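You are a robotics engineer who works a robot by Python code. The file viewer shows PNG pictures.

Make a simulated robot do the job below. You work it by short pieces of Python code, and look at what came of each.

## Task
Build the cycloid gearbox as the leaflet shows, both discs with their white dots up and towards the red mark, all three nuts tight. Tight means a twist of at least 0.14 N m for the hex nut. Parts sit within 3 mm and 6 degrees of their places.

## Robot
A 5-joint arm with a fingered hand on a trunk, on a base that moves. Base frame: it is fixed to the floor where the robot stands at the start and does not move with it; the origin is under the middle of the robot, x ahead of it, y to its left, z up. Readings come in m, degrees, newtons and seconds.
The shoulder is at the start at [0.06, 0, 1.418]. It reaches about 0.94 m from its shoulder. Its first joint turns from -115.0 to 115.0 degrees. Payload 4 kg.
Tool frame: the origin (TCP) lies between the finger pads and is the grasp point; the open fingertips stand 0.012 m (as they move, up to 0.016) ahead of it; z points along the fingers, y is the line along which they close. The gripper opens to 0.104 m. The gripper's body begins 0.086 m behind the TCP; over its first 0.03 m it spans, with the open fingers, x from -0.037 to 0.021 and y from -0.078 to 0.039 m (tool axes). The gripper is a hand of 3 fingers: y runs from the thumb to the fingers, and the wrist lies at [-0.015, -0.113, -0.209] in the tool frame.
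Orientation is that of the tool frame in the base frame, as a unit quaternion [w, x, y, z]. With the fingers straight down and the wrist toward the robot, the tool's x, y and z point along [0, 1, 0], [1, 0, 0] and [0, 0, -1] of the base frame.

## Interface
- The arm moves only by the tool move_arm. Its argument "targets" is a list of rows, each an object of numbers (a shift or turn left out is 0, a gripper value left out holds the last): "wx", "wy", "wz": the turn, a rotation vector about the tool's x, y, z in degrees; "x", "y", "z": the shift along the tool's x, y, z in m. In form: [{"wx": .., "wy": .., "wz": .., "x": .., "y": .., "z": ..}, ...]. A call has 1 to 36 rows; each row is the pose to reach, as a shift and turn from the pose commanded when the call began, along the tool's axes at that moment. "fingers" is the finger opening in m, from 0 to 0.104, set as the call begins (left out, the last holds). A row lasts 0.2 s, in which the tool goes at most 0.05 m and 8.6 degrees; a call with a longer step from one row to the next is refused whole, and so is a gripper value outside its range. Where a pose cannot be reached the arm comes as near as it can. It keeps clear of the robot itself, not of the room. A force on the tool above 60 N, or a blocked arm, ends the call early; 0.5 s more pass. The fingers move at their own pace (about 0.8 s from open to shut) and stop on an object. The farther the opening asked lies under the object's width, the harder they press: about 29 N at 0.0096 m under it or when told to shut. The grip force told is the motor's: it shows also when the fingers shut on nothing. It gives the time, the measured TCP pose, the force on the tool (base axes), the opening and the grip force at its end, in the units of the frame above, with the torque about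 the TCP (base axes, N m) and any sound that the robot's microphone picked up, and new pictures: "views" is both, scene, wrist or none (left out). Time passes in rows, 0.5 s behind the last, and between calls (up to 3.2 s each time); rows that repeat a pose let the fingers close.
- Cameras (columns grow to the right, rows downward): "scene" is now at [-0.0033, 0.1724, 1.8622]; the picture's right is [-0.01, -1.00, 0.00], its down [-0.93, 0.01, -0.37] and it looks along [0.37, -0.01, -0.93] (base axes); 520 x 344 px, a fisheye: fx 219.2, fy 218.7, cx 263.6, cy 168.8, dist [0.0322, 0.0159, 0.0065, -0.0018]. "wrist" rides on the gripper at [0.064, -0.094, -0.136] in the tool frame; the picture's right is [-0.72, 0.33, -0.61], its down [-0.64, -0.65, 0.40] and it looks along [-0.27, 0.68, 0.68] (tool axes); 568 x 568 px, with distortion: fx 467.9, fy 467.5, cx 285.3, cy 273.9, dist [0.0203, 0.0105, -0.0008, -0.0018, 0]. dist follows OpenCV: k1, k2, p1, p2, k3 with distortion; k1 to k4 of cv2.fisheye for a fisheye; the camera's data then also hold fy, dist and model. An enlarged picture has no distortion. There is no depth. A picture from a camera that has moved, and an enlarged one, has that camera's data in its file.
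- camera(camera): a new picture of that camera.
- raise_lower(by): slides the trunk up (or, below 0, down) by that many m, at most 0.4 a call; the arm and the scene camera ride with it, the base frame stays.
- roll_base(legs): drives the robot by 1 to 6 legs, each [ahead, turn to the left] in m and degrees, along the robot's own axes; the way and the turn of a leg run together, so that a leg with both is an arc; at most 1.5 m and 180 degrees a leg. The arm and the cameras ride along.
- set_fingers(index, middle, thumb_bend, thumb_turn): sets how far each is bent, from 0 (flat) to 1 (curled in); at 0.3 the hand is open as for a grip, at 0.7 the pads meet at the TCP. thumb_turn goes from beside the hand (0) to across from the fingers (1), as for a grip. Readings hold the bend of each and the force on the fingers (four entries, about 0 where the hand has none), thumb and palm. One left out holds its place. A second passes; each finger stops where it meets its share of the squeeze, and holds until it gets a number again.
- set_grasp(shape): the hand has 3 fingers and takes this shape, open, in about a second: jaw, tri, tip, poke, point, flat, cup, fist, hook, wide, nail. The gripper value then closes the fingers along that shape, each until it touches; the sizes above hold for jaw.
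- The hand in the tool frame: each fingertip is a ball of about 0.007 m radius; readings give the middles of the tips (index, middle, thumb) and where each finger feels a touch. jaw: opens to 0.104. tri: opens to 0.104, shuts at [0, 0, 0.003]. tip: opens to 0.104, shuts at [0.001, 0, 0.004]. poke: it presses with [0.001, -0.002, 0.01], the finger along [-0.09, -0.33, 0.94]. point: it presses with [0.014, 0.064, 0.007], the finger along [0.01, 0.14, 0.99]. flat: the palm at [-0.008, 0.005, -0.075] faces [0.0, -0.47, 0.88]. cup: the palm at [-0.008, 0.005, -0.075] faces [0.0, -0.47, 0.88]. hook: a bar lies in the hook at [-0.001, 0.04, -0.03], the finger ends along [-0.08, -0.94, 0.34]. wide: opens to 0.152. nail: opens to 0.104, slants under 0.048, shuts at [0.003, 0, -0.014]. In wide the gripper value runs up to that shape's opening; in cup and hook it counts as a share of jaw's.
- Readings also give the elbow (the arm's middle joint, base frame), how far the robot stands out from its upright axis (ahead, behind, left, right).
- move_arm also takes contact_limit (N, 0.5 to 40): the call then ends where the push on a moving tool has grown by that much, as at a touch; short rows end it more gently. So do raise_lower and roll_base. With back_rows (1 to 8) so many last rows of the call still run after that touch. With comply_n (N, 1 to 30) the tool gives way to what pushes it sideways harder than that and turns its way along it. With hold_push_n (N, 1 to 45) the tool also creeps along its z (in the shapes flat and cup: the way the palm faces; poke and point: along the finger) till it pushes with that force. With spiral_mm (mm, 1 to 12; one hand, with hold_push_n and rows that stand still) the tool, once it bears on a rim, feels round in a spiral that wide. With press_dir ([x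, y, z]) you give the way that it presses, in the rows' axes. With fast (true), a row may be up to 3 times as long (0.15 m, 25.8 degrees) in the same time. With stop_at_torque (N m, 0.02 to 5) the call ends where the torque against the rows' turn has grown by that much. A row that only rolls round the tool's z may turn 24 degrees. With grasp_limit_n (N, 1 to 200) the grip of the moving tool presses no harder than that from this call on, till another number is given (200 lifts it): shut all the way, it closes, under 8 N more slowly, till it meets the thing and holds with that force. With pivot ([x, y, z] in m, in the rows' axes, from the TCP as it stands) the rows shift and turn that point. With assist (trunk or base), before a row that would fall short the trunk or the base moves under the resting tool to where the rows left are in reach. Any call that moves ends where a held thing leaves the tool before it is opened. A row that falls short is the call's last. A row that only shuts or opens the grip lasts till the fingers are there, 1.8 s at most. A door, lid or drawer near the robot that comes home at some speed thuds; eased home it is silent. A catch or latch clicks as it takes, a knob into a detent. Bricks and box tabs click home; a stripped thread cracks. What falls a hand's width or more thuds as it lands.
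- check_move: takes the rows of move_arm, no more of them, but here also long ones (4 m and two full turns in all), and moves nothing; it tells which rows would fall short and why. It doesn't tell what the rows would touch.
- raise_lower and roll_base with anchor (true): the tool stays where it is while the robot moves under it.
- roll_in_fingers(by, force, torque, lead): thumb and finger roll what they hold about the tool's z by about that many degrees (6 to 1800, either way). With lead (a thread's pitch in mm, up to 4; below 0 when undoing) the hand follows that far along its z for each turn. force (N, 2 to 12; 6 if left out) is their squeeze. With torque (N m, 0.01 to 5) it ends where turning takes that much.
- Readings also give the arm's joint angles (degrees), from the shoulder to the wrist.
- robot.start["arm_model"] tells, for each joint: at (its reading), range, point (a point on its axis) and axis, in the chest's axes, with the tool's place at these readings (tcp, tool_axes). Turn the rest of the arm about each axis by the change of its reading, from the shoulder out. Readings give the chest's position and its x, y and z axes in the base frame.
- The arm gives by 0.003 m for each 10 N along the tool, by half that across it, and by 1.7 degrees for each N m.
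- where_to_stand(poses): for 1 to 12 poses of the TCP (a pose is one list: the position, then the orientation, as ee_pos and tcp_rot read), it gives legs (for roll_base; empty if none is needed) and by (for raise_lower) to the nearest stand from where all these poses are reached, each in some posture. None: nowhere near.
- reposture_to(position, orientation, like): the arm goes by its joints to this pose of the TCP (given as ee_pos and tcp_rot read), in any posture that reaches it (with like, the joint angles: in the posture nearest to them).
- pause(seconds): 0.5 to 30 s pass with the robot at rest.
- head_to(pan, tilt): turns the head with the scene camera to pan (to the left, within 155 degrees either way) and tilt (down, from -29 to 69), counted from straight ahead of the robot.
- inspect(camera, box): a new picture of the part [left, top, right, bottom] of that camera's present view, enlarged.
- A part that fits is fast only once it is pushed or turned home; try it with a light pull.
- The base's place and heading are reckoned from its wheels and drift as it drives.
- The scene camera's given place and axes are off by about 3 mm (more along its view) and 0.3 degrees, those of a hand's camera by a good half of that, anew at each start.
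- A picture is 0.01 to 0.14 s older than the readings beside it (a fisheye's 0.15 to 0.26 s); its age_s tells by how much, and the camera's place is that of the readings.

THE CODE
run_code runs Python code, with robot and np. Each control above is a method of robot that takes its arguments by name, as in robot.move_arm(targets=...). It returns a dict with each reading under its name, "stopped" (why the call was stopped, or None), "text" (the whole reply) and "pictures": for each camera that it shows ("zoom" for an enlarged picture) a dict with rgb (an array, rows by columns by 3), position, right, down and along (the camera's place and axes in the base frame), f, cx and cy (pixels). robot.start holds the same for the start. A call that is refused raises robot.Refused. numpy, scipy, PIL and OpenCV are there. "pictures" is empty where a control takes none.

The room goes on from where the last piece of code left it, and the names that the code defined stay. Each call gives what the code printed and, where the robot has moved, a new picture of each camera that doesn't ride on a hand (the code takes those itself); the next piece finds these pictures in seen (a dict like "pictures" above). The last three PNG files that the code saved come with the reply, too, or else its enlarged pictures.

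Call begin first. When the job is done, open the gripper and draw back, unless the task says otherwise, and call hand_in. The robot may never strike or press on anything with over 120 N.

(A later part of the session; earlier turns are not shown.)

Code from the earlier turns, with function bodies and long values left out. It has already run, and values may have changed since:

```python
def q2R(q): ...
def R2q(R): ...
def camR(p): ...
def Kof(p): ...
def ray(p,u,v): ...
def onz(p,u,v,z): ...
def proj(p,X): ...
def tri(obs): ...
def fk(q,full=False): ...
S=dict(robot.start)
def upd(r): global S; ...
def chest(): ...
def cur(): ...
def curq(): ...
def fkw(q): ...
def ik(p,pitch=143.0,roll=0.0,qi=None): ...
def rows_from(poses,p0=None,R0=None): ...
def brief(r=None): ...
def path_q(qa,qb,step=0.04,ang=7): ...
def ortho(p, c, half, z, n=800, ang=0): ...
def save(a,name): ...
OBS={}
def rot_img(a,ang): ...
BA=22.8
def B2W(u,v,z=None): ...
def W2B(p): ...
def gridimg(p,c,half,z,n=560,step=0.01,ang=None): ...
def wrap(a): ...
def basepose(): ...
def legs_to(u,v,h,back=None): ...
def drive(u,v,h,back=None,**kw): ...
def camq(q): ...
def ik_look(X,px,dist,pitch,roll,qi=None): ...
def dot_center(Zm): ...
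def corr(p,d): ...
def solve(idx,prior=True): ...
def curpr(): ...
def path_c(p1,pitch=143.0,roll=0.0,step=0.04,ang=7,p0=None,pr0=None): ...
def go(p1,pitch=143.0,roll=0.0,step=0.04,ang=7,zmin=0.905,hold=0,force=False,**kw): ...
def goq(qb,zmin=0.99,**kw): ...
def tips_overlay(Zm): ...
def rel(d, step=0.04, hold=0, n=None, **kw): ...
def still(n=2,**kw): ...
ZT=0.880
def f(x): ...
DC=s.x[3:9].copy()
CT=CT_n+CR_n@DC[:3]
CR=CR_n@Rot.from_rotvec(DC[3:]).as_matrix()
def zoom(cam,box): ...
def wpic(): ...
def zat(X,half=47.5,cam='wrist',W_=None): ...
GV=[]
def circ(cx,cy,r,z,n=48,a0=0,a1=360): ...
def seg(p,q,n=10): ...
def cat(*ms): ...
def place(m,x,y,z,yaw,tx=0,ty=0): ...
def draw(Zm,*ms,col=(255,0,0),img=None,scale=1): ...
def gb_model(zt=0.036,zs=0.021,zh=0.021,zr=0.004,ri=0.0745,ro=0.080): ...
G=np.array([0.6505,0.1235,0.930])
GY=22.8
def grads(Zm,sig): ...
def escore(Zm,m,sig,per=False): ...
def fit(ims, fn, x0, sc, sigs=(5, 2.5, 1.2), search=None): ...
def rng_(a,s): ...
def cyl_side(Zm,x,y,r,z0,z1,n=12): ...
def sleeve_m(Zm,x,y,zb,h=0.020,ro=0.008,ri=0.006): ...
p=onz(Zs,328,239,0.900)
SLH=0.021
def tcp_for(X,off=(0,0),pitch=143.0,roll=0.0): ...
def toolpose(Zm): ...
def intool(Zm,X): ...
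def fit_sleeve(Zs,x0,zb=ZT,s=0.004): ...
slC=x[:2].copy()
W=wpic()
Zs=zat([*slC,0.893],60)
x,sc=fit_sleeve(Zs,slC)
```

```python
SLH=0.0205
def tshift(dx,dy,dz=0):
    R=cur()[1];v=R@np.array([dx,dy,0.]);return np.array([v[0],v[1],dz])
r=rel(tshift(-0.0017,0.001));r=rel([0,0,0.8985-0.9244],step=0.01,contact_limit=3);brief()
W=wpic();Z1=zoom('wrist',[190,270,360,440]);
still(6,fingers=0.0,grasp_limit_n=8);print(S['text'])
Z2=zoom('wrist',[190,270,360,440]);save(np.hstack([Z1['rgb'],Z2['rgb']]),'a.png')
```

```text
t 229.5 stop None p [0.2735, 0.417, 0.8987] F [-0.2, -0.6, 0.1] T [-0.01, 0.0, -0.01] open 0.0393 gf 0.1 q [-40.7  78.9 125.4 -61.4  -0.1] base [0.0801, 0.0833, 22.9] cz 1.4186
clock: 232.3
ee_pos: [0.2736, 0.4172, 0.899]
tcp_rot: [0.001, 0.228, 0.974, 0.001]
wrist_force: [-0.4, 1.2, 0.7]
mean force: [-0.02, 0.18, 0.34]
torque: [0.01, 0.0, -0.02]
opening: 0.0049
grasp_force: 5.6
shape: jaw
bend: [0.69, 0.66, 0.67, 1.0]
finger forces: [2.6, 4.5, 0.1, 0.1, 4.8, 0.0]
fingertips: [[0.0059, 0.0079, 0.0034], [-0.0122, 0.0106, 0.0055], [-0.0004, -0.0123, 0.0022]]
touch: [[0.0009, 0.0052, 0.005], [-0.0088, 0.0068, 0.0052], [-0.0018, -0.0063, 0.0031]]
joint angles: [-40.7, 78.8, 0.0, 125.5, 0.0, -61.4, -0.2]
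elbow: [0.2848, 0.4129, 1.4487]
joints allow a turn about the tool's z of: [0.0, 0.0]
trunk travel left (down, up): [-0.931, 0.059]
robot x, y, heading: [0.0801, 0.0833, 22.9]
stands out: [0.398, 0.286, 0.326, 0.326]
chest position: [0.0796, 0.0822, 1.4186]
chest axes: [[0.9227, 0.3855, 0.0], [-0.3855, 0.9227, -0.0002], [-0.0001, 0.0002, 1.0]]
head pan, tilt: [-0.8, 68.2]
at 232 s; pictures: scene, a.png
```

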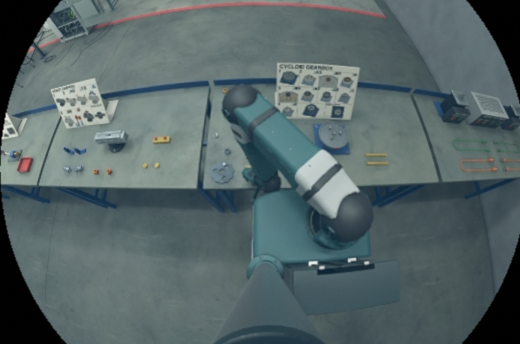

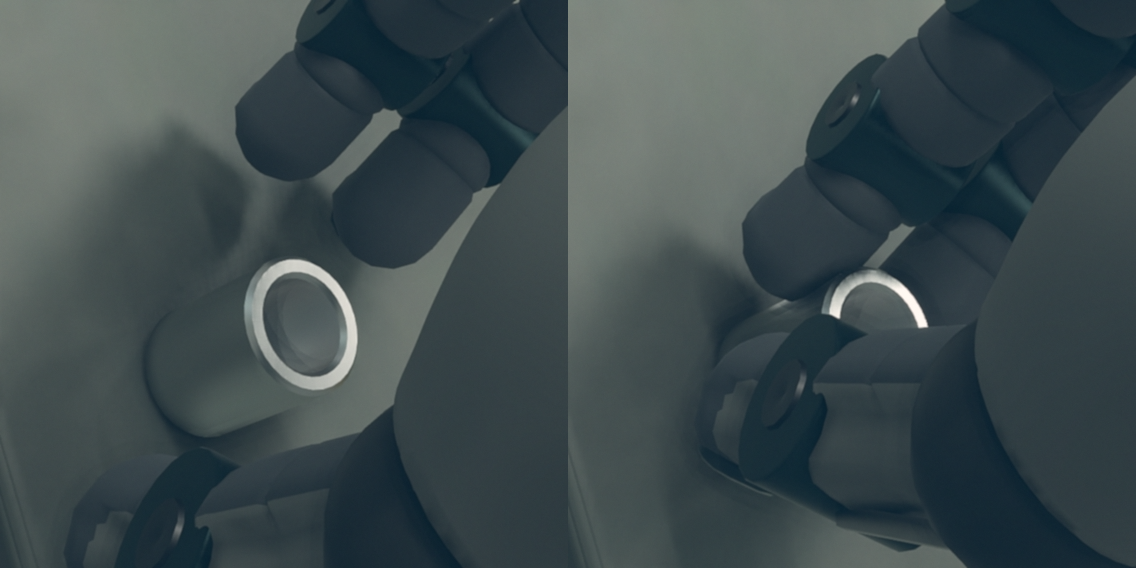

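```python
zgrip=toolpose(Z2)[0][2];print(zgrip)
def toolview(Zm):
    # the same picture, with the camera placed in a level frame at the TCP (x, -y, -z of the tool -> z up)
    F=np.diag([1.,-1,-1]);q=dict(Zm);q['position']=F@CT;Rc=F@CR;q['right'],q['down'],q['along']=Rc[:,0],Rc[:,1],Rc[:,2];return q
r=rel([0,0,0.03],step=0.008);r=rel([0,0,0.06]);brief();print(S['touch'],S['finger forces'])
Z3=zoom('wrist',[225,300,320,395]);T3=toolview(Z3)
ztop=ZT+SLH-0.8988
def ring2(x,y,z,a0=-190,a1=-10): return cat(circ(x,y,0.0075,z,30,a0,a1),circ(x,y,0.006,z,30,a0,a1))
for ZZ in (Z2,Z3):
    T3=toolview(ZZ)
    x,sc=fit(T3,lambda x:ring2(x[0],x[1],ztop),[-0.004,0],[3e-4,3e-4],search=[rng_(0.003,0.0004)]*2);print(x,sc)
save(draw(T3,ring2(*x,ztop),sleeve_m(T3,x[0],x[1],ztop-SLH,SLH)),'a.png')
```

```text
0.8995802262997376
t 234.4 stop None p [0.273, 0.4185, 0.9877] F [0.4, 0.5, -0.2] T [0.01, -0.03, 0.02] open 0.0063 gf 6.7 q [-40.7  62.4 138.3 -57.8  -0.2] base [0.0801, 0.0833, 22.9] cz 1.4186
[[0.0018, 0.0054, 0.0027], [-0.0085, 0.0071, 0.0037], [-0.0011, -0.007, 0.0026]] [2.2, 5.5, 0.1, 0.0, 6.4, 0.1]
[-0.0048 -0.0004] 0.35340377609785556
[-0.0049 -0.0003] 0.3077350619437697
at 234 s; pictures: scene, a.png
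```

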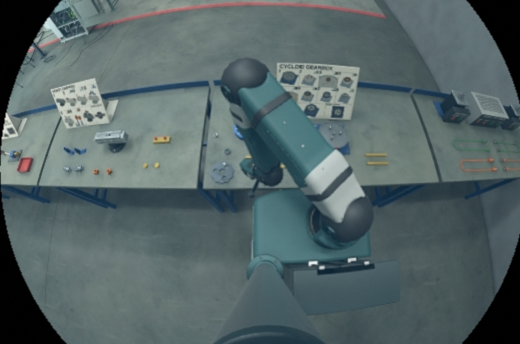

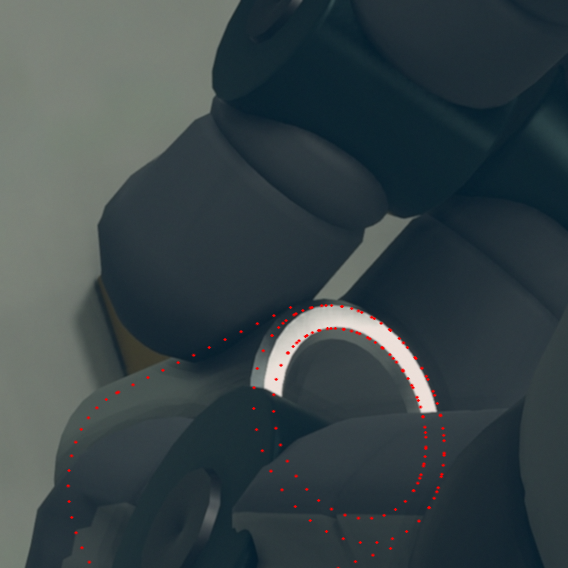

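```python
def stud(k): a=np.radians(GY+(30,150,270)[k]);return G[:2]+0.034*np.array([np.cos(a),np.sin(a)])
def gb_fitmodel(Zm,x,y,z,yaw,sleeves=(),rim=True,shaft=True):
    ms=[]
    for k,a in enumerate((30,150,270)):
        sx,sy=x+0.034*np.cos(np.radians(a+yaw)),y+0.034*np.sin(np.radians(a+yaw))
        ms+=[circ(sx,sy,0.003,z+0.036,16),cat(*[m for m in [cyl_side(Zm,sx,sy,0.004,z+0.021,z+0.035,8)]])]
        if k in sleeves: ms+=[sleeve_m(Zm,sx,sy,z,SLH)]
        else: ms+=[cyl_side(Zm,sx,sy,0.005,z,z+0.0205)]
    if rim: ms+=[circ(x,y,0.073,z,150),circ(x,y,0.079,z+0.004,150)]
    return cat(*ms)
def fit_gb(Zm,sleeves=(),s=0.003,x0=None,freez=True):
    x0=np.r_[G,GY] if x0 is None else x0
    if freez: x,sc=fit(Zm,lambda x:gb_fitmodel(Zm,x[0],x[1],x[2],x[3],sleeves),x0,[5e-4,5e-4,5e-4,0.3],search=[rng_(s,0.001)]*2,sigs=(3,1.8,1.0))
    else:
        x,sc=fit(Zm,lambda x:gb_fitmodel(Zm,x[0],x[1],x0[2],x[2],sleeves),[x0[0],x0[1],x0[3]],[5e-4,5e-4,0.3],search=[rng_(s,0.001)]*2,sigs=(3,1.8,1.0));x=np.array([x[0],x[1],x0[2],x[2]])
    return x,sc
for g in GV: print(fit_gb(g[0]))
off=(-0.0045,0.0003)
r=go(B2W(0.50,0.15,1.02))
r=go(tcp_for([*stud(0),1.02],off),zmin=0.99)
r=go(tcp_for([*stud(0),0.995],off),zmin=0.975);brief()
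W=wpic();Zg=zat(G+[0,0,0.02],170);x,sc=fit_gb(Zg);print(x,sc)
save(draw(Zg,gb_fitmodel(Zg,*x),scale=1.6),'a.png')
```

```text
(array([ 0.6504,  0.1235,  0.9302, 23.0663]), np.float64(0.27976712425544925))
(array([ 0.6504,  0.1233,  0.9295, 22.8985]), np.float64(0.1661934142612153))
(array([ 0.6499,  0.1229,  0.9291, 22.9677]), np.float64(0.24218045965885132))
(array([ 0.6508,  0.1237,  0.9296, 23.023 ]), np.float64(0.25264772776852296))
(array([ 0.6502,  0.1245,  0.9298, 22.9805]), np.float64(0.2805360256447891))
(array([ 0.6499,  0.1241,  0.9285, 22.7888]), np.float64(0.16810682325138512))
t 238.8 stop None p [0.6725, 0.1546, 0.9945] F [1.0, 0.5, -0.2] T [-0.01, -0.01, 0.01] open 0.0069 gf 8.0 q [ 19.   62.3 106.2 -25.8  -0.3] base [0.0801, 0.0833, 22.9] cz 1.4172
[ 0.6494  0.1229  0.9284 22.8169] 0.10810587181208543
at 239 s; pictures: scene, a.png
```

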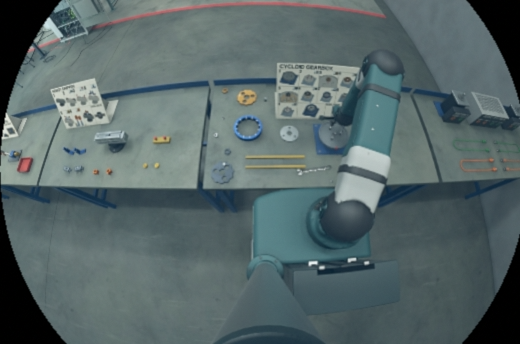

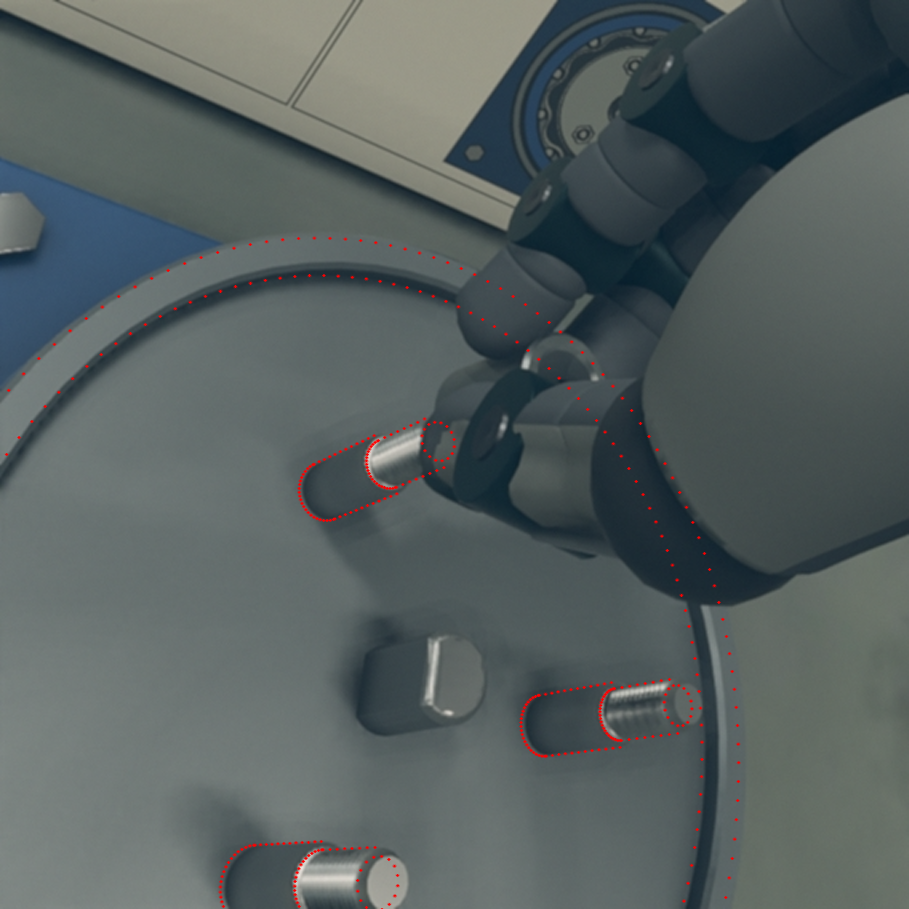

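```python
D=dict(zt=0.037,rt=0.003,zs=0.0205,ri=0.073,ro=0.080,zr=0.004)
def gb_fitmodel(Zm,x,y,z,yaw,sleeves=(),rim=True,D=None):
    D=D or globals()['D'];ms=[]
    for k,a in enumerate((30,150,270)):
        sx,sy=x+0.034*np.cos(np.radians(a+yaw)),y+0.034*np.sin(np.radians(a+yaw))
        ms+=[circ(sx,sy,D['rt'],z+D['zt'],24),cyl_side(Zm,sx,sy,0.004,z+D['zs']+0.001,z+D['zt']-0.001,8)]
        if k in sleeves: ms+=[sleeve_m(Zm,sx,sy,z,SLH)]
        else: ms+=[cyl_side(Zm,sx,sy,0.005,z,z+D['zs'])]
    if rim:
        o=np.array(Zm['position']);a=np.degrees(np.arctan2(y-o[1],x-o[0]))
        ms+=[circ(x,y,D['ri'],z,60,a-80,a+80),circ(x,y,D['ro'],z+D['zr'],100)]
    return cat(*ms)
ims=[g[0] for g in GV]+[g[1] for g in GV]+[Zg]
poses=[fit_gb(Zm,s=0.001)[0] for Zm in ims]
for it in range(3):
    for key,span in (('zt',0.002),('rt',0.0005),('zs',0.0015),('ri',0.0015),('ro',0.002),('zr',0.0015)):
        vals=D[key]+np.linspace(-span,span,21)
        scs=[sum(escore(Zm,gb_fitmodel(Zm,*p,D={**D,key:v}),1.0) for Zm,p in zip(ims,poses)) for v in vals]
        D[key]=float(vals[np.argmax(scs)])
    poses=[fit_gb(Zm,s=0.0,x0=p)[0] for Zm,p in zip(ims,poses)]
    print(D)
print(np.array(poses))
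save(draw(Zg,gb_fitmodel(Zg,*poses[-1]),scale=1.6),'a.png')
```

```text
{'zt': 0.0372, 'rt': 0.003, 'zs': 0.0205, 'ri': 0.07314999999999999, 'ro': 0.0798, 'zr': 0.0043}
{'zt': 0.0372, 'rt': 0.003, 'zs': 0.0205, 'ri': 0.07314999999999999, 'ro': 0.0798, 'zr': 0.00445}
{'zt': 0.0372, 'rt': 0.003, 'zs': 0.02035, 'ri': 0.07329999999999999, 'ro': 0.0798, 'zr': 0.0046}
[[ 0.6504  0.1232  0.9271 22.8006]
 [ 0.6515  0.1232  0.928  22.9483]
 [ 0.651   0.1226  0.9263 22.8564]
 [ 0.6521  0.1237  0.9265 22.6556]
 [ 0.65    0.1243  0.9271 22.863 ]
 [ 0.6512  0.1239  0.9272 22.8226]
 [ 0.6504  0.1233  0.9287 22.8202]
 [ 0.6508  0.1231  0.9285 22.9045]
 [ 0.6502  0.1228  0.9291 22.9521]
 [ 0.6514  0.1236  0.9293 22.9078]
 [ 0.6501  0.1242  0.9304 22.9541]
 [ 0.6514  0.1237  0.9281 22.9271]
 [ 0.6494  0.123   0.928  22.7818]]
at 239 s; pictures: a.png
```

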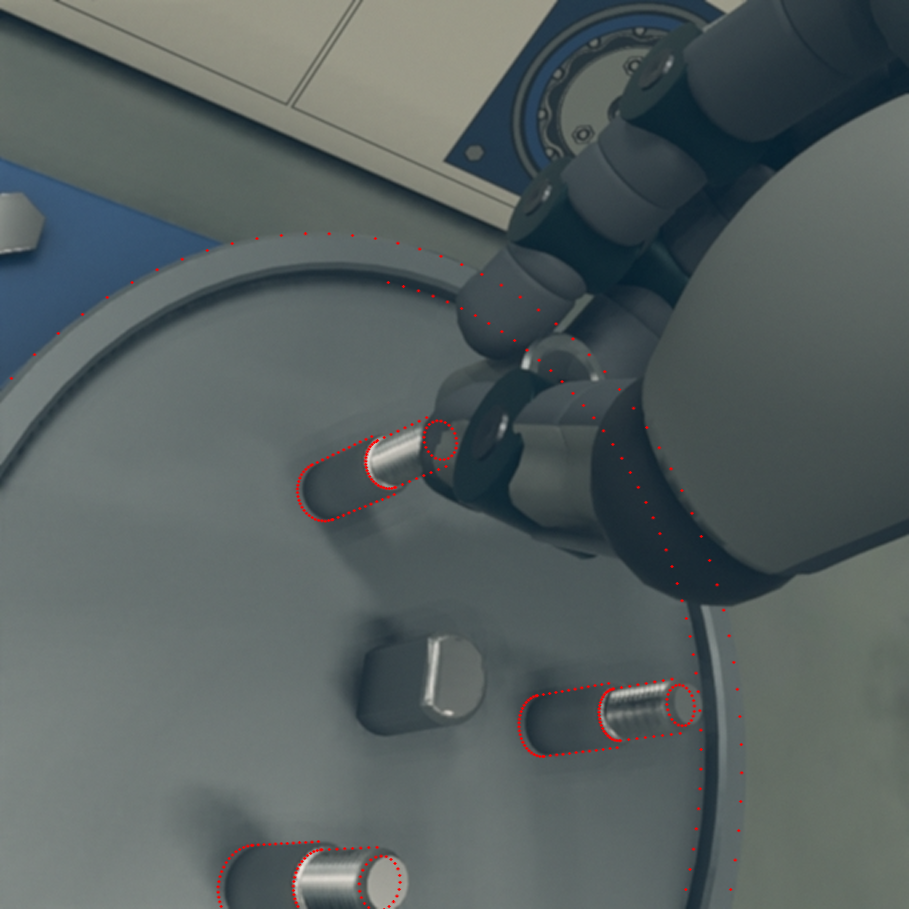

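```python
D=dict(zt=0.037,rt=0.003,zs=0.0205,ri=0.073,ro=0.0795,zr=0.004)
G=np.array([0.6507,0.1235,0.929]);GY=22.9
def studof(x,k): a=np.radians(x[3]+(30,150,270)[k]);return np.r_[x[:2]+0.034*np.array([np.cos(a),np.sin(a)]),x[2]+0.037]
def fit_held_sleeve(ztop,show=None):
    Z3=zoom('wrist',[215,290,325,400]);T3=toolview(Z3)
    x,sc=fit(T3,lambda x:ring2(x[0],x[1],ztop),[-0.004,0],[3e-4,3e-4],search=[rng_(0.003,0.0004)]*2)
    if show: save(draw(T3,ring2(*x,ztop),sleeve_m(T3,x[0],x[1],ztop-SLH,SLH)),show)
    return np.array([x[0],-x[1],-ztop]),sc
x,sc=fit_gb(Zg);st=studof(x,0);pt,Rt=toolpose(Zg)
h,sc=fit_held_sleeve(ztop,'b.png');print(h,sc)
bottom=pt+Rt@(h+[0.0005,0,SLH]);err=st-bottom;print(err)
r=rel([err[0],err[1],0])
r=rel([0,0,err[2]+0.002]);brief()
r=rel([0,0,-0.030],step=0.001,contact_limit=3);brief();print(S['touch'],S['finger forces'])
save(zoom('wrist',[170,260,370,460])['rgb'],'a.png')
```

```text
[-0.0051  0.0002 -0.0017] 0.10558063448556249
[-0.0008  0.0007 -0.0103]
t 240.5 stop None p [0.672, 0.1545, 0.9869] F [0.2, 0.2, -0.2] T [0.0, -0.03, 0.0] open 0.0069 gf 8.1 q [ 18.9  63.5 105.4 -26.3  -0.3] base [0.0801, 0.0833, 22.9] cz 1.4172
t 246.8 stop None p [0.6714, 0.1561, 0.9578] F [0.3, -0.3, -0.3] T [-0.02, 0.01, -0.01] open 0.0068 gf 8.0 q [ 18.9  68.1 102.3 -27.8  -0.2] base [0.0801, 0.0833, 22.9] cz 1.4172
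[[0.001, 0.0043, 0.0028], [-0.0095, 0.0074, 0.0034], [-0.0022, -0.0073, 0.003]] [1.5, 7.5, 0.0, 0.0, 7.5, 0.0]
at 247 s; pictures: scene, b.png, a.png
```

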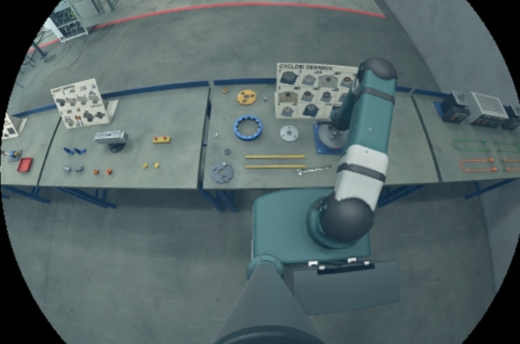

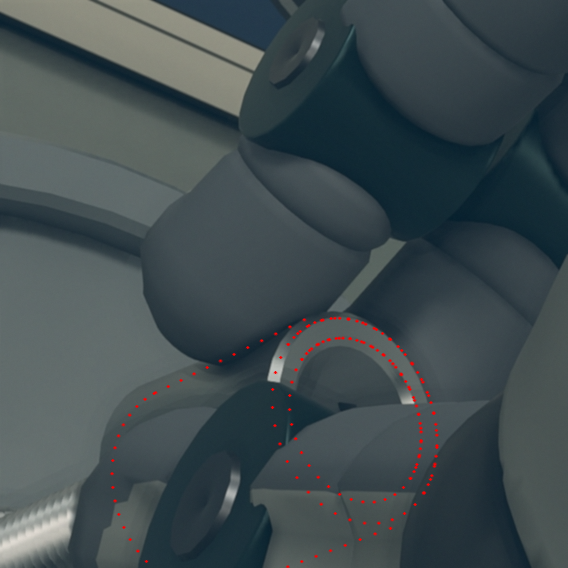

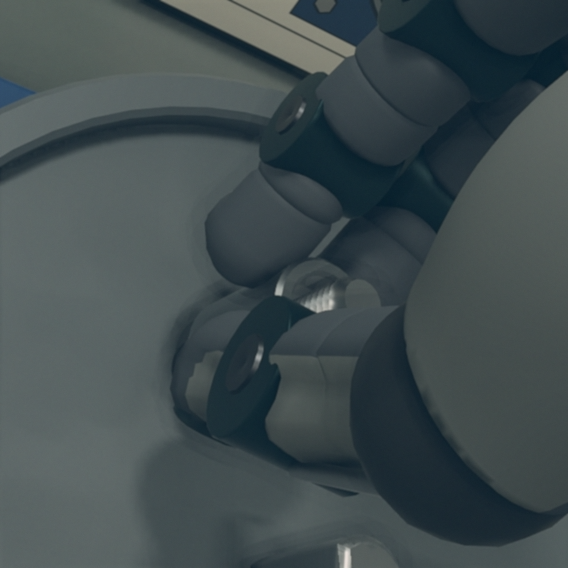

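```python
r=rel([0,0,-0.014],step=0.001,contact_limit=3);brief();print(S['touch'],S['finger forces'])
still(3,fingers=0.026);brief()
r=rel([0,0,0.06],step=0.015);brief()
W=wpic();save(zat(G+[0,0,0.02],150)['rgb'],'a.png')
```

```text
STOP stopped in row 12: the force on the tool changed by as much as was asked; the commanded pose now lies on the row's line, as far along as the tool got
t 249.7 stop stopped in row 12: the force on the tool changed by as much as was asked; the commanded pose now lies on the row's line, as far along as the tool got p [0.6701, 0.1566, 0.9489] F [1.2, -0.1, 0.4] T [-0.01, -0.01, 0.0] open 0.0063 gf 8.0 q [ 18.9  69.7 101.2 -28.3  -0.3] base [0.0801, 0.0833, 22.9] cz 1.4172
[[0.0004, 0.0046, 0.0034], [-0.0089, 0.0077, 0.0043], [-0.0024, -0.0066, 0.0034]] [1.7, 7.2, 0.1, 0.0, 7.2, 0.1]
t 251.2 stop None p [0.67, 0.1567, 0.9485] F [-0.3, 0.0, 0.1] T [-0.01, -0.03, -0.02] open 0.0254 gf 0.0 q [ 18.9  69.7 101.2 -28.3  -0.2] base [0.0801, 0.0833, 22.9] cz 1.4172
t 252.4 stop None p [0.6702, 0.1557, 1.0084] F [-0.3, -0.2, -1.2] T [0.0, 0.0, -0.02] open 0.0254 gf 0.2 q [ 18.9  60.  107.9 -25.3  -0.2] base [0.0801, 0.0833, 22.9] cz 1.4172
at 252 s; pictures: scene, a.png
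```

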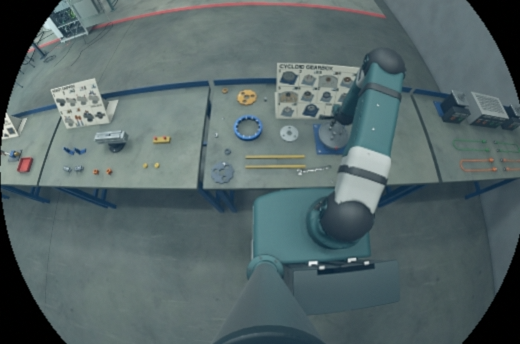

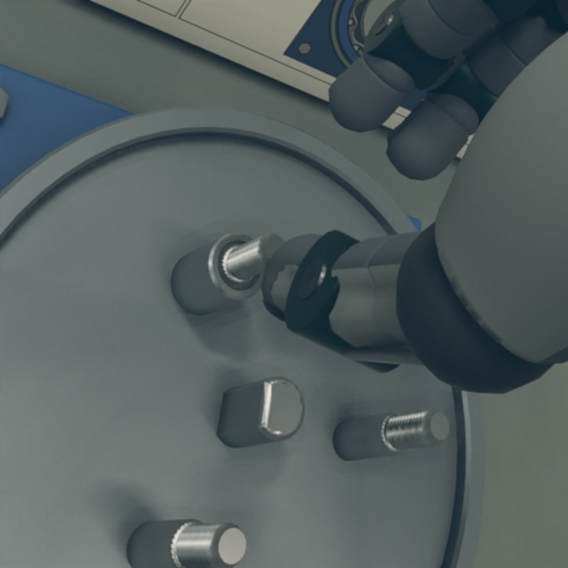

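```python
G[2]=0.9297
def approach_sleeve(s0):
    still(fingers=0.04)
    r=go(tcp_for([*s0,0.96],(-0.003,0)),zmin=0.94)
    global W
    W=wpic();Zs=zat([*s0,0.893],60);x,sc=fit_sleeve(Zs,s0,s=0.006);print(x,sc,intool(Zs,[*x,0.895]))
    r=go(tcp_for([*x,0.93],(-0.003,0.0005)),zmin=0.90)
    W=wpic();Zs2=zat([*x,0.893],60);x2,sc=fit_sleeve(Zs2,x);t=intool(Zs2,[*x2,0.895]);print(x2,sc,t)
    save(np.hstack([draw(Zs,sleeve_m(Zs,*x,ZT,SLH)),draw(Zs2,sleeve_m(Zs2,*x2,ZT,SLH))]),'a.png')
    return t,(toolpose(Zs2)[0][2]+cur()[0][2])/2
r=go(B2W(0.60,0.15,1.01),zmin=0.99)
slB=np.array([0.4365,0.684])
r=go([*slB,1.0],zmin=0.98)
t,z=approach_sleeve(slB)
```

```text
[0.4387 0.6857] 0.1885347523387482 [-0.0044  0.0004  0.066 ]
[0.4368 0.6861] 0.1937335561347623 [-0.0019  0.0003  0.0348]
at 259 s; pictures: scene, a.png
```

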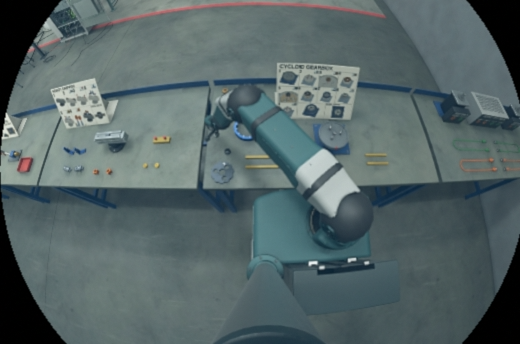

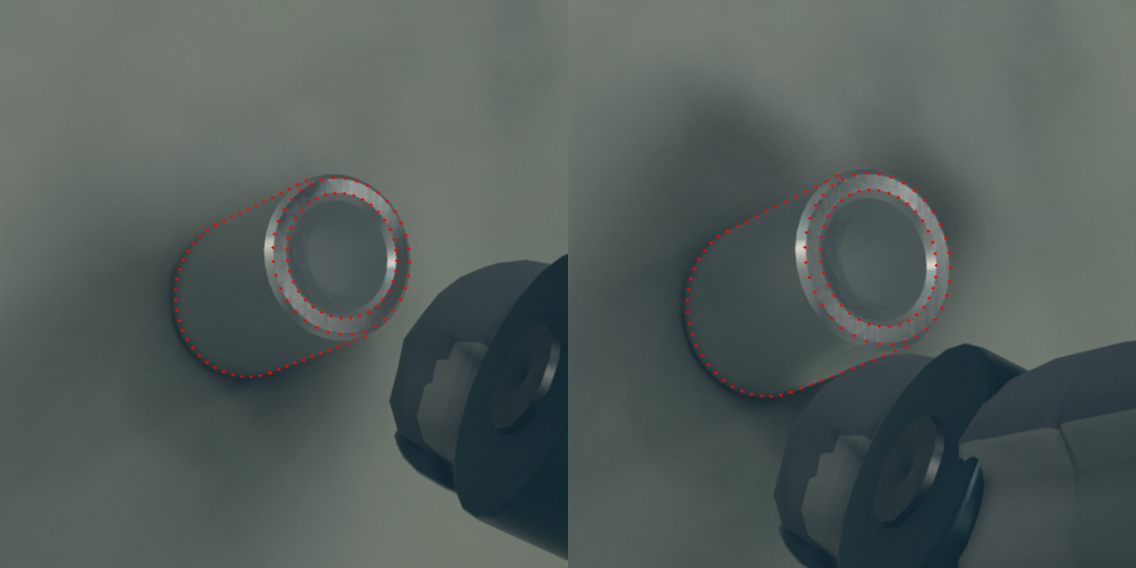

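```python
def grip_sleeve(t,z):
    r=rel(tshift(t[0]+0.003,t[1]-0.0003));r=rel([0,0,0.8987-z],step=0.01,contact_limit=3);brief()
    still(6,fingers=0.0,grasp_limit_n=8);brief();print(S['touch'],S['finger forces'])
    r=rel([0,0,0.03],step=0.008);r=rel([0,0,0.08]);brief();print(S['touch'],S['finger forces'])
    h,sc=fit_held_sleeve(0.0017,'b.png');print(h,sc);return h
h=grip_sleeve(t,z)
```

```text
t 261.2 stop None p [0.4356, 0.6856, 0.8987] F [-0.7, -0.3, 0.5] T [0.0, 0.02, 0.01] open 0.0382 gf 0.0 q [-38.5  85.9  66.3  -9.3  -0.3] base [0.0801, 0.0833, 22.9] cz 1.4182
t 263.7 stop None p [0.4356, 0.6856, 0.8989] F [1.4, 0.1, -0.1] T [0.0, -0.03, 0.0] open 0.0055 gf 6.6 q [-38.5  85.9  66.4  -9.4  -0.3] base [0.0801, 0.0833, 22.9] cz 1.4182
[[0.0032, 0.0025, 0.0039], [-0.0072, 0.0047, 0.0036], [-0.0004, -0.0092, 0.0035]] [4.6, 4.0, 0.0, 0.1, 6.8, 0.0]
t 265.8 stop None p [0.4352, 0.6837, 1.0097] F [-0.8, -0.3, -0.1] T [-0.05, -0.03, -0.01] open 0.0037 gf 8.2 q [-38.5  68.6  81.6  -7.4  -0.3] base [0.0801, 0.0833, 22.9] cz 1.4181
[[0.0031, 0.0033, 0.0042], [-0.0077, 0.005, 0.0043], [-0.0015, -0.0089, 0.0029]] [3.9, 4.1, 0.0, 0.1, 8.0, 0.0]
[-0.0029 -0.0017 -0.0017] 0.23106444777673604
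at 266 s; pictures: scene, b.png
```

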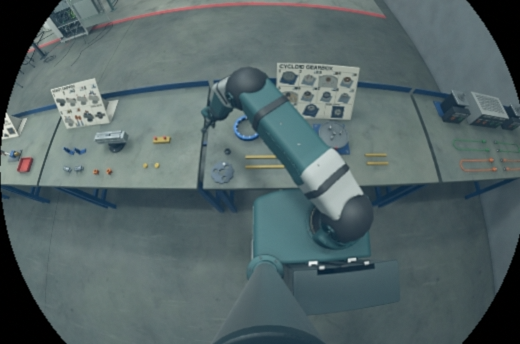

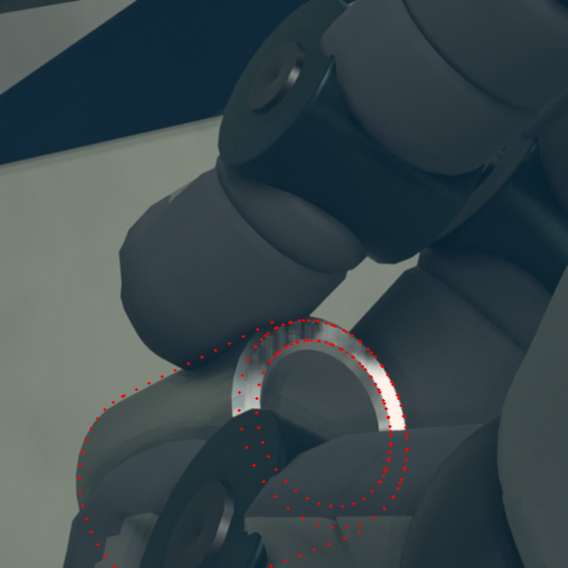

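```python
def over_stud(k,h,done):
    global W
    r=go(tcp_for([*stud(k),1.02],h[:2]),zmin=0.99)
    r=go(tcp_for([*stud(k),0.997],h[:2]),zmin=0.975);brief()
    W=wpic();Zg=zat(G+[0,0,0.02],190);x,sc=fit_gb(Zg,sleeves=done);print(x,sc)
    save(draw(Zg,gb_fitmodel(Zg,*x,sleeves=done),scale=1.4),'a.png')
    st=studof(x,k);pt,Rt=toolpose(Zg)
    h,sc=fit_held_sleeve(0.0017,'b.png');print(h,sc)
    err=st-(pt+Rt@(h+[0,0,SLH]));print('err',err);return err
r=go(B2W(0.60,0.15,1.02),zmin=0.99)
err=over_stud(2,h,(0,))
```

```text
t 271.0 stop None p [0.6677, 0.094, 0.9946] F [0.6, 0.0, -0.1] T [-0.01, -0.01, 0.02] open 0.0044 gf 6.6 q [ 25.5  61.7 107.4 -26.3  -0.2] base [0.0801, 0.0833, 22.9] cz 1.4182
[ 0.6505  0.124   0.9303 22.7674] 0.14420624408462215
[-0.0015 -0.0018 -0.0017] 0.09862806117773733
err [-0.0017  0.0001 -0.0106]
at 271 s; pictures: scene, a.png, b.png
```

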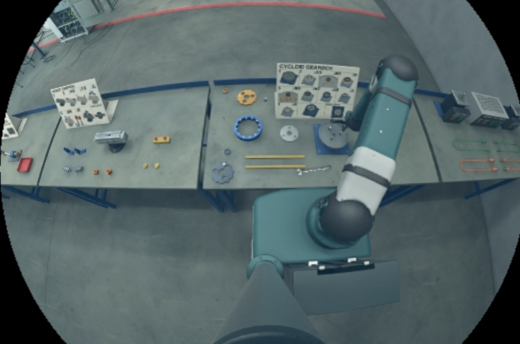

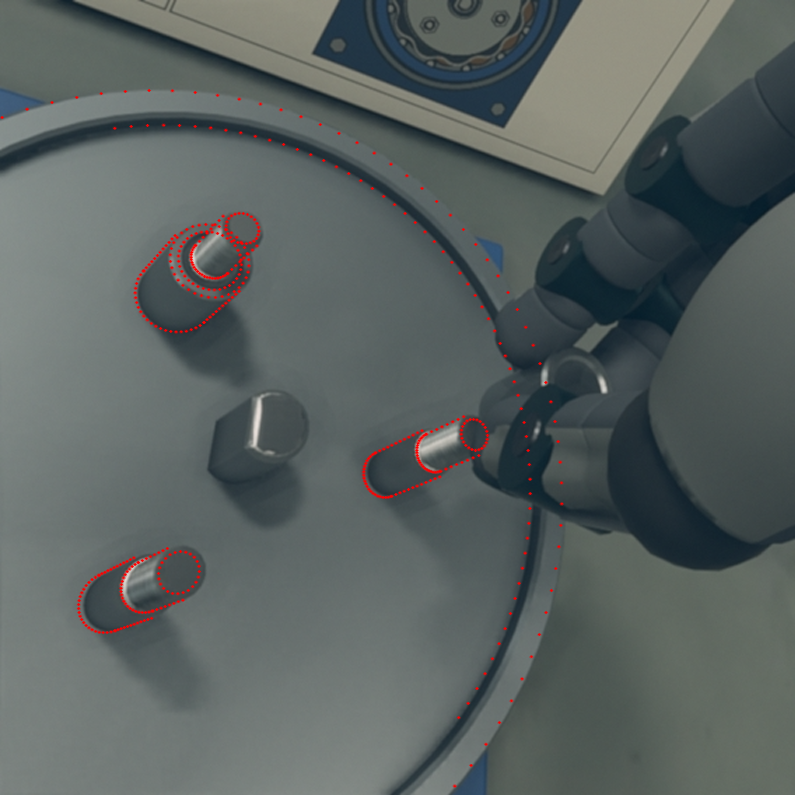

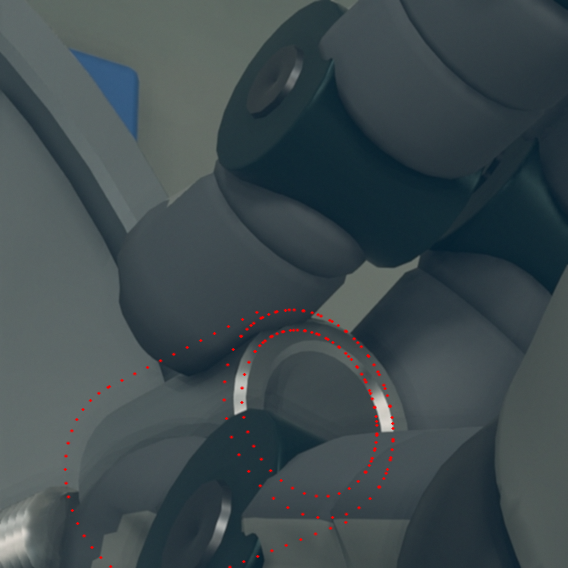

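```python
err=err+cur()[1]@np.array([0.0014,-0.0001,0]);print(err)
def insert_sleeve(err):
    r=rel([err[0],err[1],0])
    r=rel([0,0,err[2]+0.002]);brief()
    r=rel([0,0,-0.030],step=0.001,contact_limit=3);brief()
    if not r['stopped']: r=rel([0,0,-0.014],step=0.001,contact_limit=3);brief()
    print(S['touch'],S['finger forces'])
    save(zoom('wrist',[170,260,370,460])['rgb'],'a.png')
insert_sleeve(err)
```

```text
[-0.0017  0.0015 -0.0106]
t 272.0 stop None p [0.667, 0.0952, 0.988] F [0.0, -0.3, -1.1] T [0.0, -0.02, 0.0] open 0.0044 gf 7.1 q [ 25.4  63.  106.9 -27.1  -0.1] base [0.0801, 0.0833, 22.9] cz 1.4177
t 278.5 stop None p [0.6667, 0.0968, 0.9582] F [-0.9, -0.7, 0.3] T [-0.03, 0.0, 0.03] open 0.0048 gf 5.8 q [ 25.4  67.9 103.5 -28.5   0. ] base [0.0801, 0.0833, 22.9] cz 1.4177
STOP stopped in row 11: the force on the tool changed by as much as was asked; the commanded pose now lies on the row's line, as far along as the tool got
t 281.1 stop stopped in row 11: the force on the tool changed by as much as was asked; the commanded pose now lies on the row's line, as far along as the tool got p [0.6674, 0.0939, 0.9494] F [-1.2, 1.8, 0.1] T [0.0, 0.0, 0.0] open 0.0052 gf 7.8 q [ 25.4  69.2 102.4 -28.9  -0.1] base [0.0801, 0.0833, 22.9] cz 1.4177
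[[0.0028, 0.0024, 0.0045], [-0.0074, 0.0049, 0.0035], [-0.0007, -0.0103, 0.0031]] [6.0, 6.0, 0.0, 0.0, 8.8, 0.0]
at 281 s; pictures: scene, a.png
```

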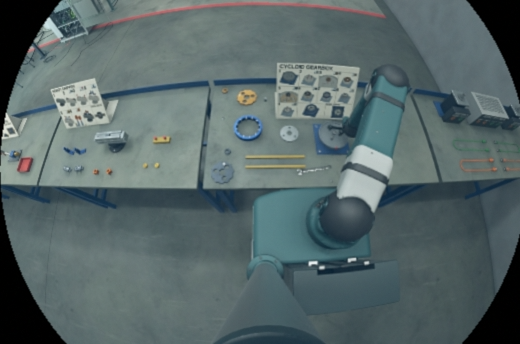

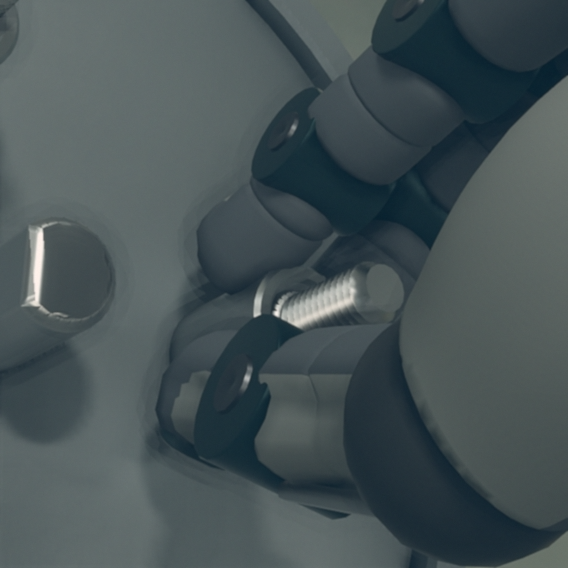

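```python
still(3,fingers=0.026);r=rel([0,0,0.07],step=0.015);brief()
w3=corr(OBS['w3'],DC)
print(W2B(onz(w3,109,293,0.881)),W2B(onz(w3,372,556,0.881)),W2B(onz(w3,344,74,1.125)),W2B(onz(w3,162,181,0.9005)))
r=go(B2W(0.62,0.20,1.06),zmin=0.99);still(fingers=0.04)
W=wpic();save(W['rgb'],'a.png')
Zs=zat(B2W(0.905,0.2,0.89),110);save(Zs['rgb'],'b.png')
```

```text
t 284.0 stop None p [0.6658, 0.0955, 1.0185] F [0.0, 0.2, 0.1] T [0.03, 0.04, -0.01] open 0.0258 gf 0.0 q [ 25.4  57.9 109.9 -25.   -0.1] base [0.0801, 0.0833, 22.9] cz 1.4177
[0.7747 0.149  0.881 ] [ 0.7757 -0.2737  0.881 ] [0.9554 0.1519 1.125 ] [0.9025 0.2041 0.9005]
at 289 s; pictures: scene, a.png, b.png
```

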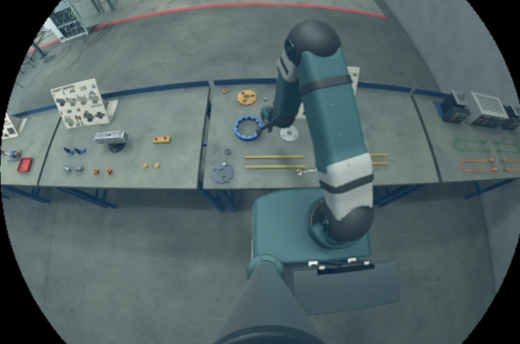

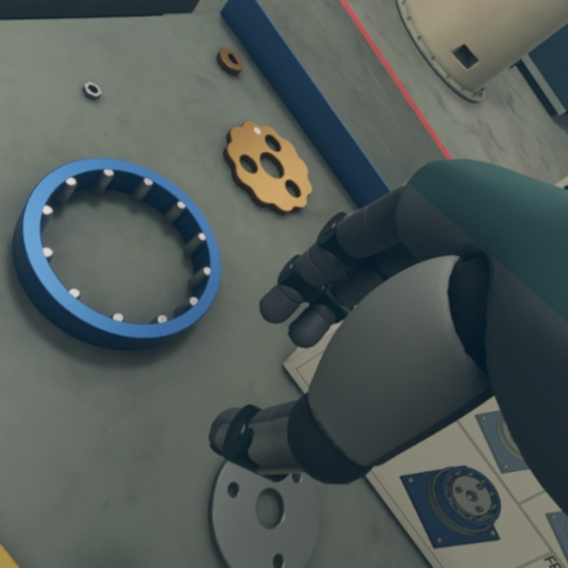

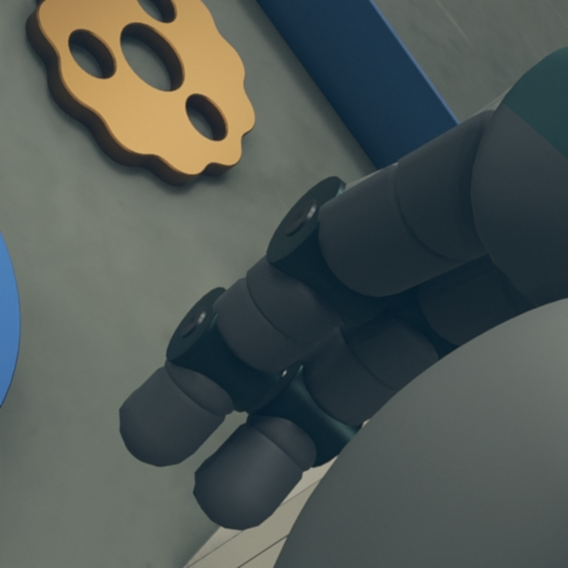

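```python
Zc=zoom('scene',[175,165,265,235]);save(Zc['rgb'],'a.png')
Zc2=zoom('scene',[380,160,470,230]);save(Zc2['rgb'],'b.png')
```

```text
at 289 s; pictures: a.png, b.png
```

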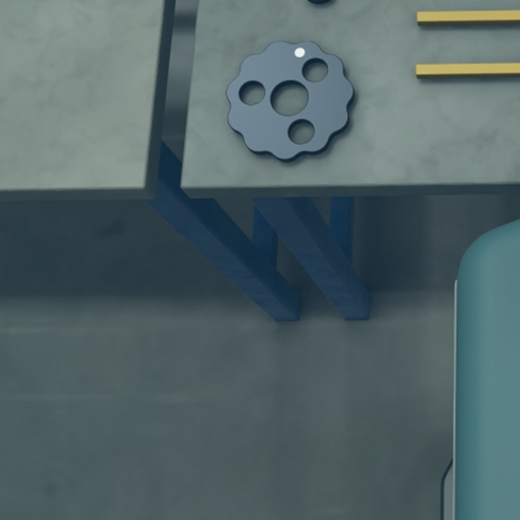

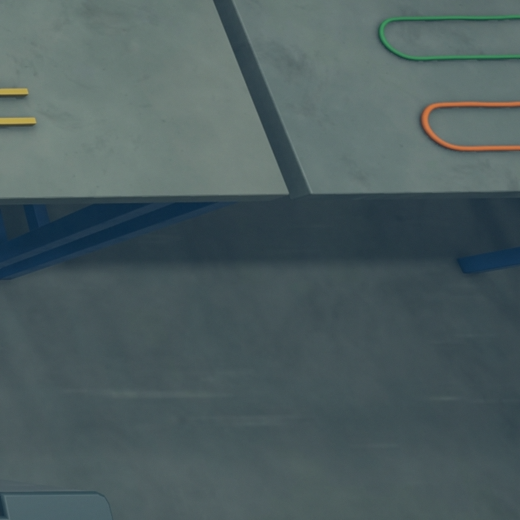

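```python
print([W2B(onz(Zc,u,v,0)) for u,v in [(369,320),(345,320),(299,321),(276,321)]],W2B(onz(Zc,182,187,0.88)),W2B(onz(Zc,500,184,0.88)),W2B(onz(Zc2,290,194,0.88)),W2B(onz(Zc2,8,278,0)))
def park(az=0):
    # hand high and drawn in, by a straight lift first
    p=cur()[0]
    if p[2]<1.0: rel([0,0,1.0-p[2]])
    c,C=chest();qt=np.array([az,22,135,-14,0.]);pt,_=fkw(qt)
    q=curq();qm=qt.copy();qm[0]=q[0];pm,_=fkw(qm)
    go(pm,zmin=0.96,force=True)
    if abs(az-curq()[0])>2: goq(qt)
park(0);brief()
```

```text
[array([0.4391, 0.4389, 0.    ]), array([0.4397, 0.4769, 0.    ]), array([0.4393, 0.5496, 0.    ]), array([0.4399, 0.586 , 0.    ])] [0.3974 0.5009 0.88  ] [0.3957 0.2236 0.88  ] [ 0.3952 -0.8036  0.88  ] [ 0.4411 -0.8897  0.    ]
t 291.7 stop None p [0.5423, 0.2912, 1.1983] F [0.0, -0.5, 0.1] T [-0.01, 0.0, 0.01] open 0.0384 gf 0.1 q [  0.2  22.  135.  -13.8  -0.2] base [0.0801, 0.0833, 22.9] cz 1.4177
at 292 s; pictures: scene
```

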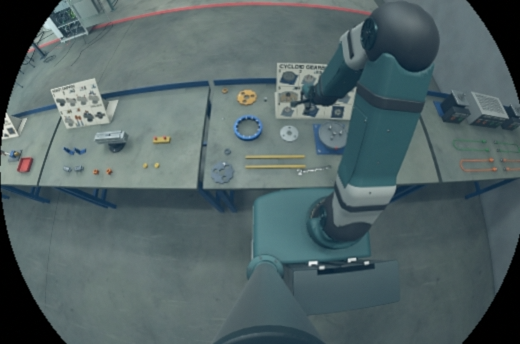

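```python
r=drive(0.106,0.21,0,back=False)
r=upd(robot.roll_base(legs=[[0.195-basepose()[0],0]],contact_limit=10));print(basepose(),r['stopped'],r['stands out'])
```

```text
legs [[0.0, 89.942], [0.164, 0.0], [0.0, -90.042]]
base [ 0.1061  0.2123 -1.8   ] None
[ 0.1946  0.2086 -1.4   ] None [0.572, 0.286, 0.326, 0.326]
at 303 s; pictures: scene
```

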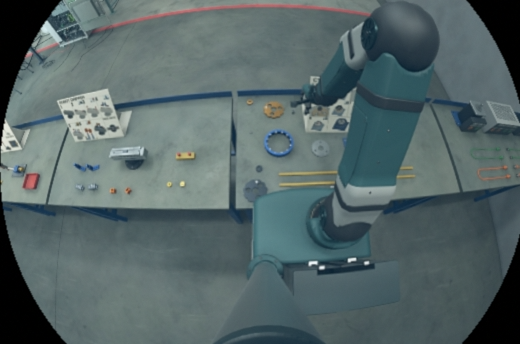

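```python
GB=np.array([0.6476,-0.1383])
def B2W(u,v,z=None):
    c,s=np.cos(np.radians(GY)),np.sin(np.radians(GY));a,b=u-GB[0],v-GB[1];p=[G[0]+c*a-s*b,G[1]+s*a+c*b]
    return np.array(p+([z] if z is not None else []))
def W2B(p):
    c,s=np.cos(np.radians(GY)),np.sin(np.radians(GY));a,b=p[0]-G[0],p[1]-G[1]
    return np.array([GB[0]+c*a+s*b,GB[1]-s*a+c*b]+list(p[2:]))
GY=22.85
SLV=(0,2)
def reloc(Zm,s=0.012,ys=3,model=None,show='a.png'):
    global G,GY,BA
    model=model or (lambda x:gb_fitmodel(Zm,x[0],x[1],x[2],x[3],SLV))
    best=None
    for dy in rng_(ys,1.5) if ys else [0]:
        for dx in rng_(s,0.0015):
            for dv in rng_(s,0.0015):
                x=np.r_[G+[dx,dv,0],GY+dy];sc=escore(Zm,model(x),3)
                if best is None or sc>best[0]: best=(sc,x)
    x,sc=fit(Zm,lambda x:model([x[0],x[1],G[2],x[2]]),best[1][[0,1,3]],[5e-4,5e-4,0.3],sigs=(3,1.8,1.0))
    print('reloc',(x[:2]-G[:2])*1000,x[2]-GY,sc)
    G=np.array([x[0],x[1],G[2]]);GY=BA=x[2]
    if show: save(draw(Zm,model(np.r_[G,GY])),show)
def look_gb(pitch=170,dist=0.33):
    global W
    q,ok=ik_look(G,(170,250),dist,pitch,0);p,R=fkw(q);assert ok
    go(p,pitch,0,zmin=0.995);upd(robot.pause(seconds=0.5));W=wpic();return zat(G,140)
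Zg=look_gb();reloc(Zg);print(basepose())
```

```text
reloc [-2.6144 -3.0428] -0.44473970461799794 0.19592287830429542
[ 0.1955  0.2073 -1.0053]
at 307 s; pictures: scene, a.png
```

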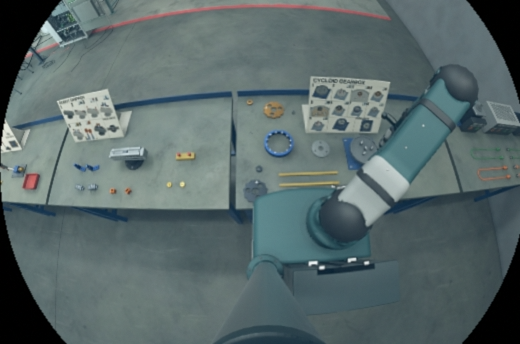

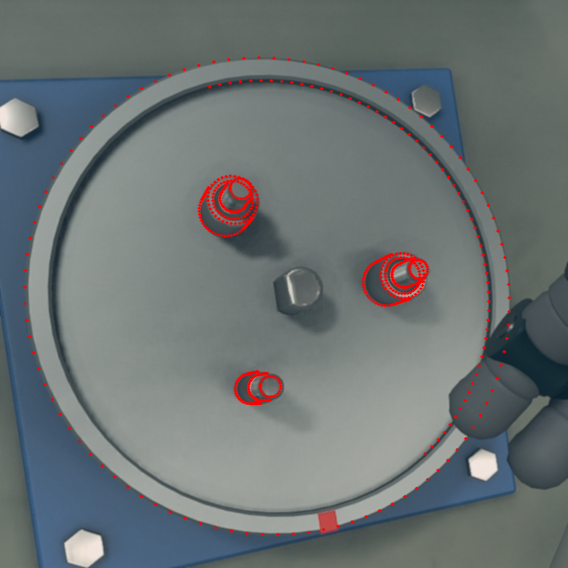

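```python
r=go(B2W(0.70,0.28,1.12),zmin=0.99)
r=upd(robot.raise_lower(by=-0.13));brief()
r=go(B2W(0.9025,0.245,0.96),zmin=0.93,contact_limit=6);brief()
W=wpic();save(W['rgb'],'a.png')
Sc=robot.camera(camera='scene')['pictures']['scene'];save(zat(B2W(0.88,0.2,1.0),45,'scene',Sc)['rgb'],'b.png')
```

```text
t 311.6 stop None p [0.54, 0.526, 0.993] F [-1.1, 0.2, -0.4] T [0.01, -0.02, 0.02] open 0.0384 gf 0.1 q [ -8.1  35.6 132.2 -24.6   0.1] base [0.0984, 0.2676, 21.4] cz 1.2875
t 320.3 stop None p [0.7356, 0.5732, 0.9618] F [-0.3, 0.7, -0.1] T [-0.01, 0.01, 0.03] open 0.0384 gf 0.1 q [-3.2 56.6 89.3 -3.1 -0.3] base [0.0984, 0.2676, 21.4] cz 1.2875
at 320 s; pictures: scene, a.png, b.png
```

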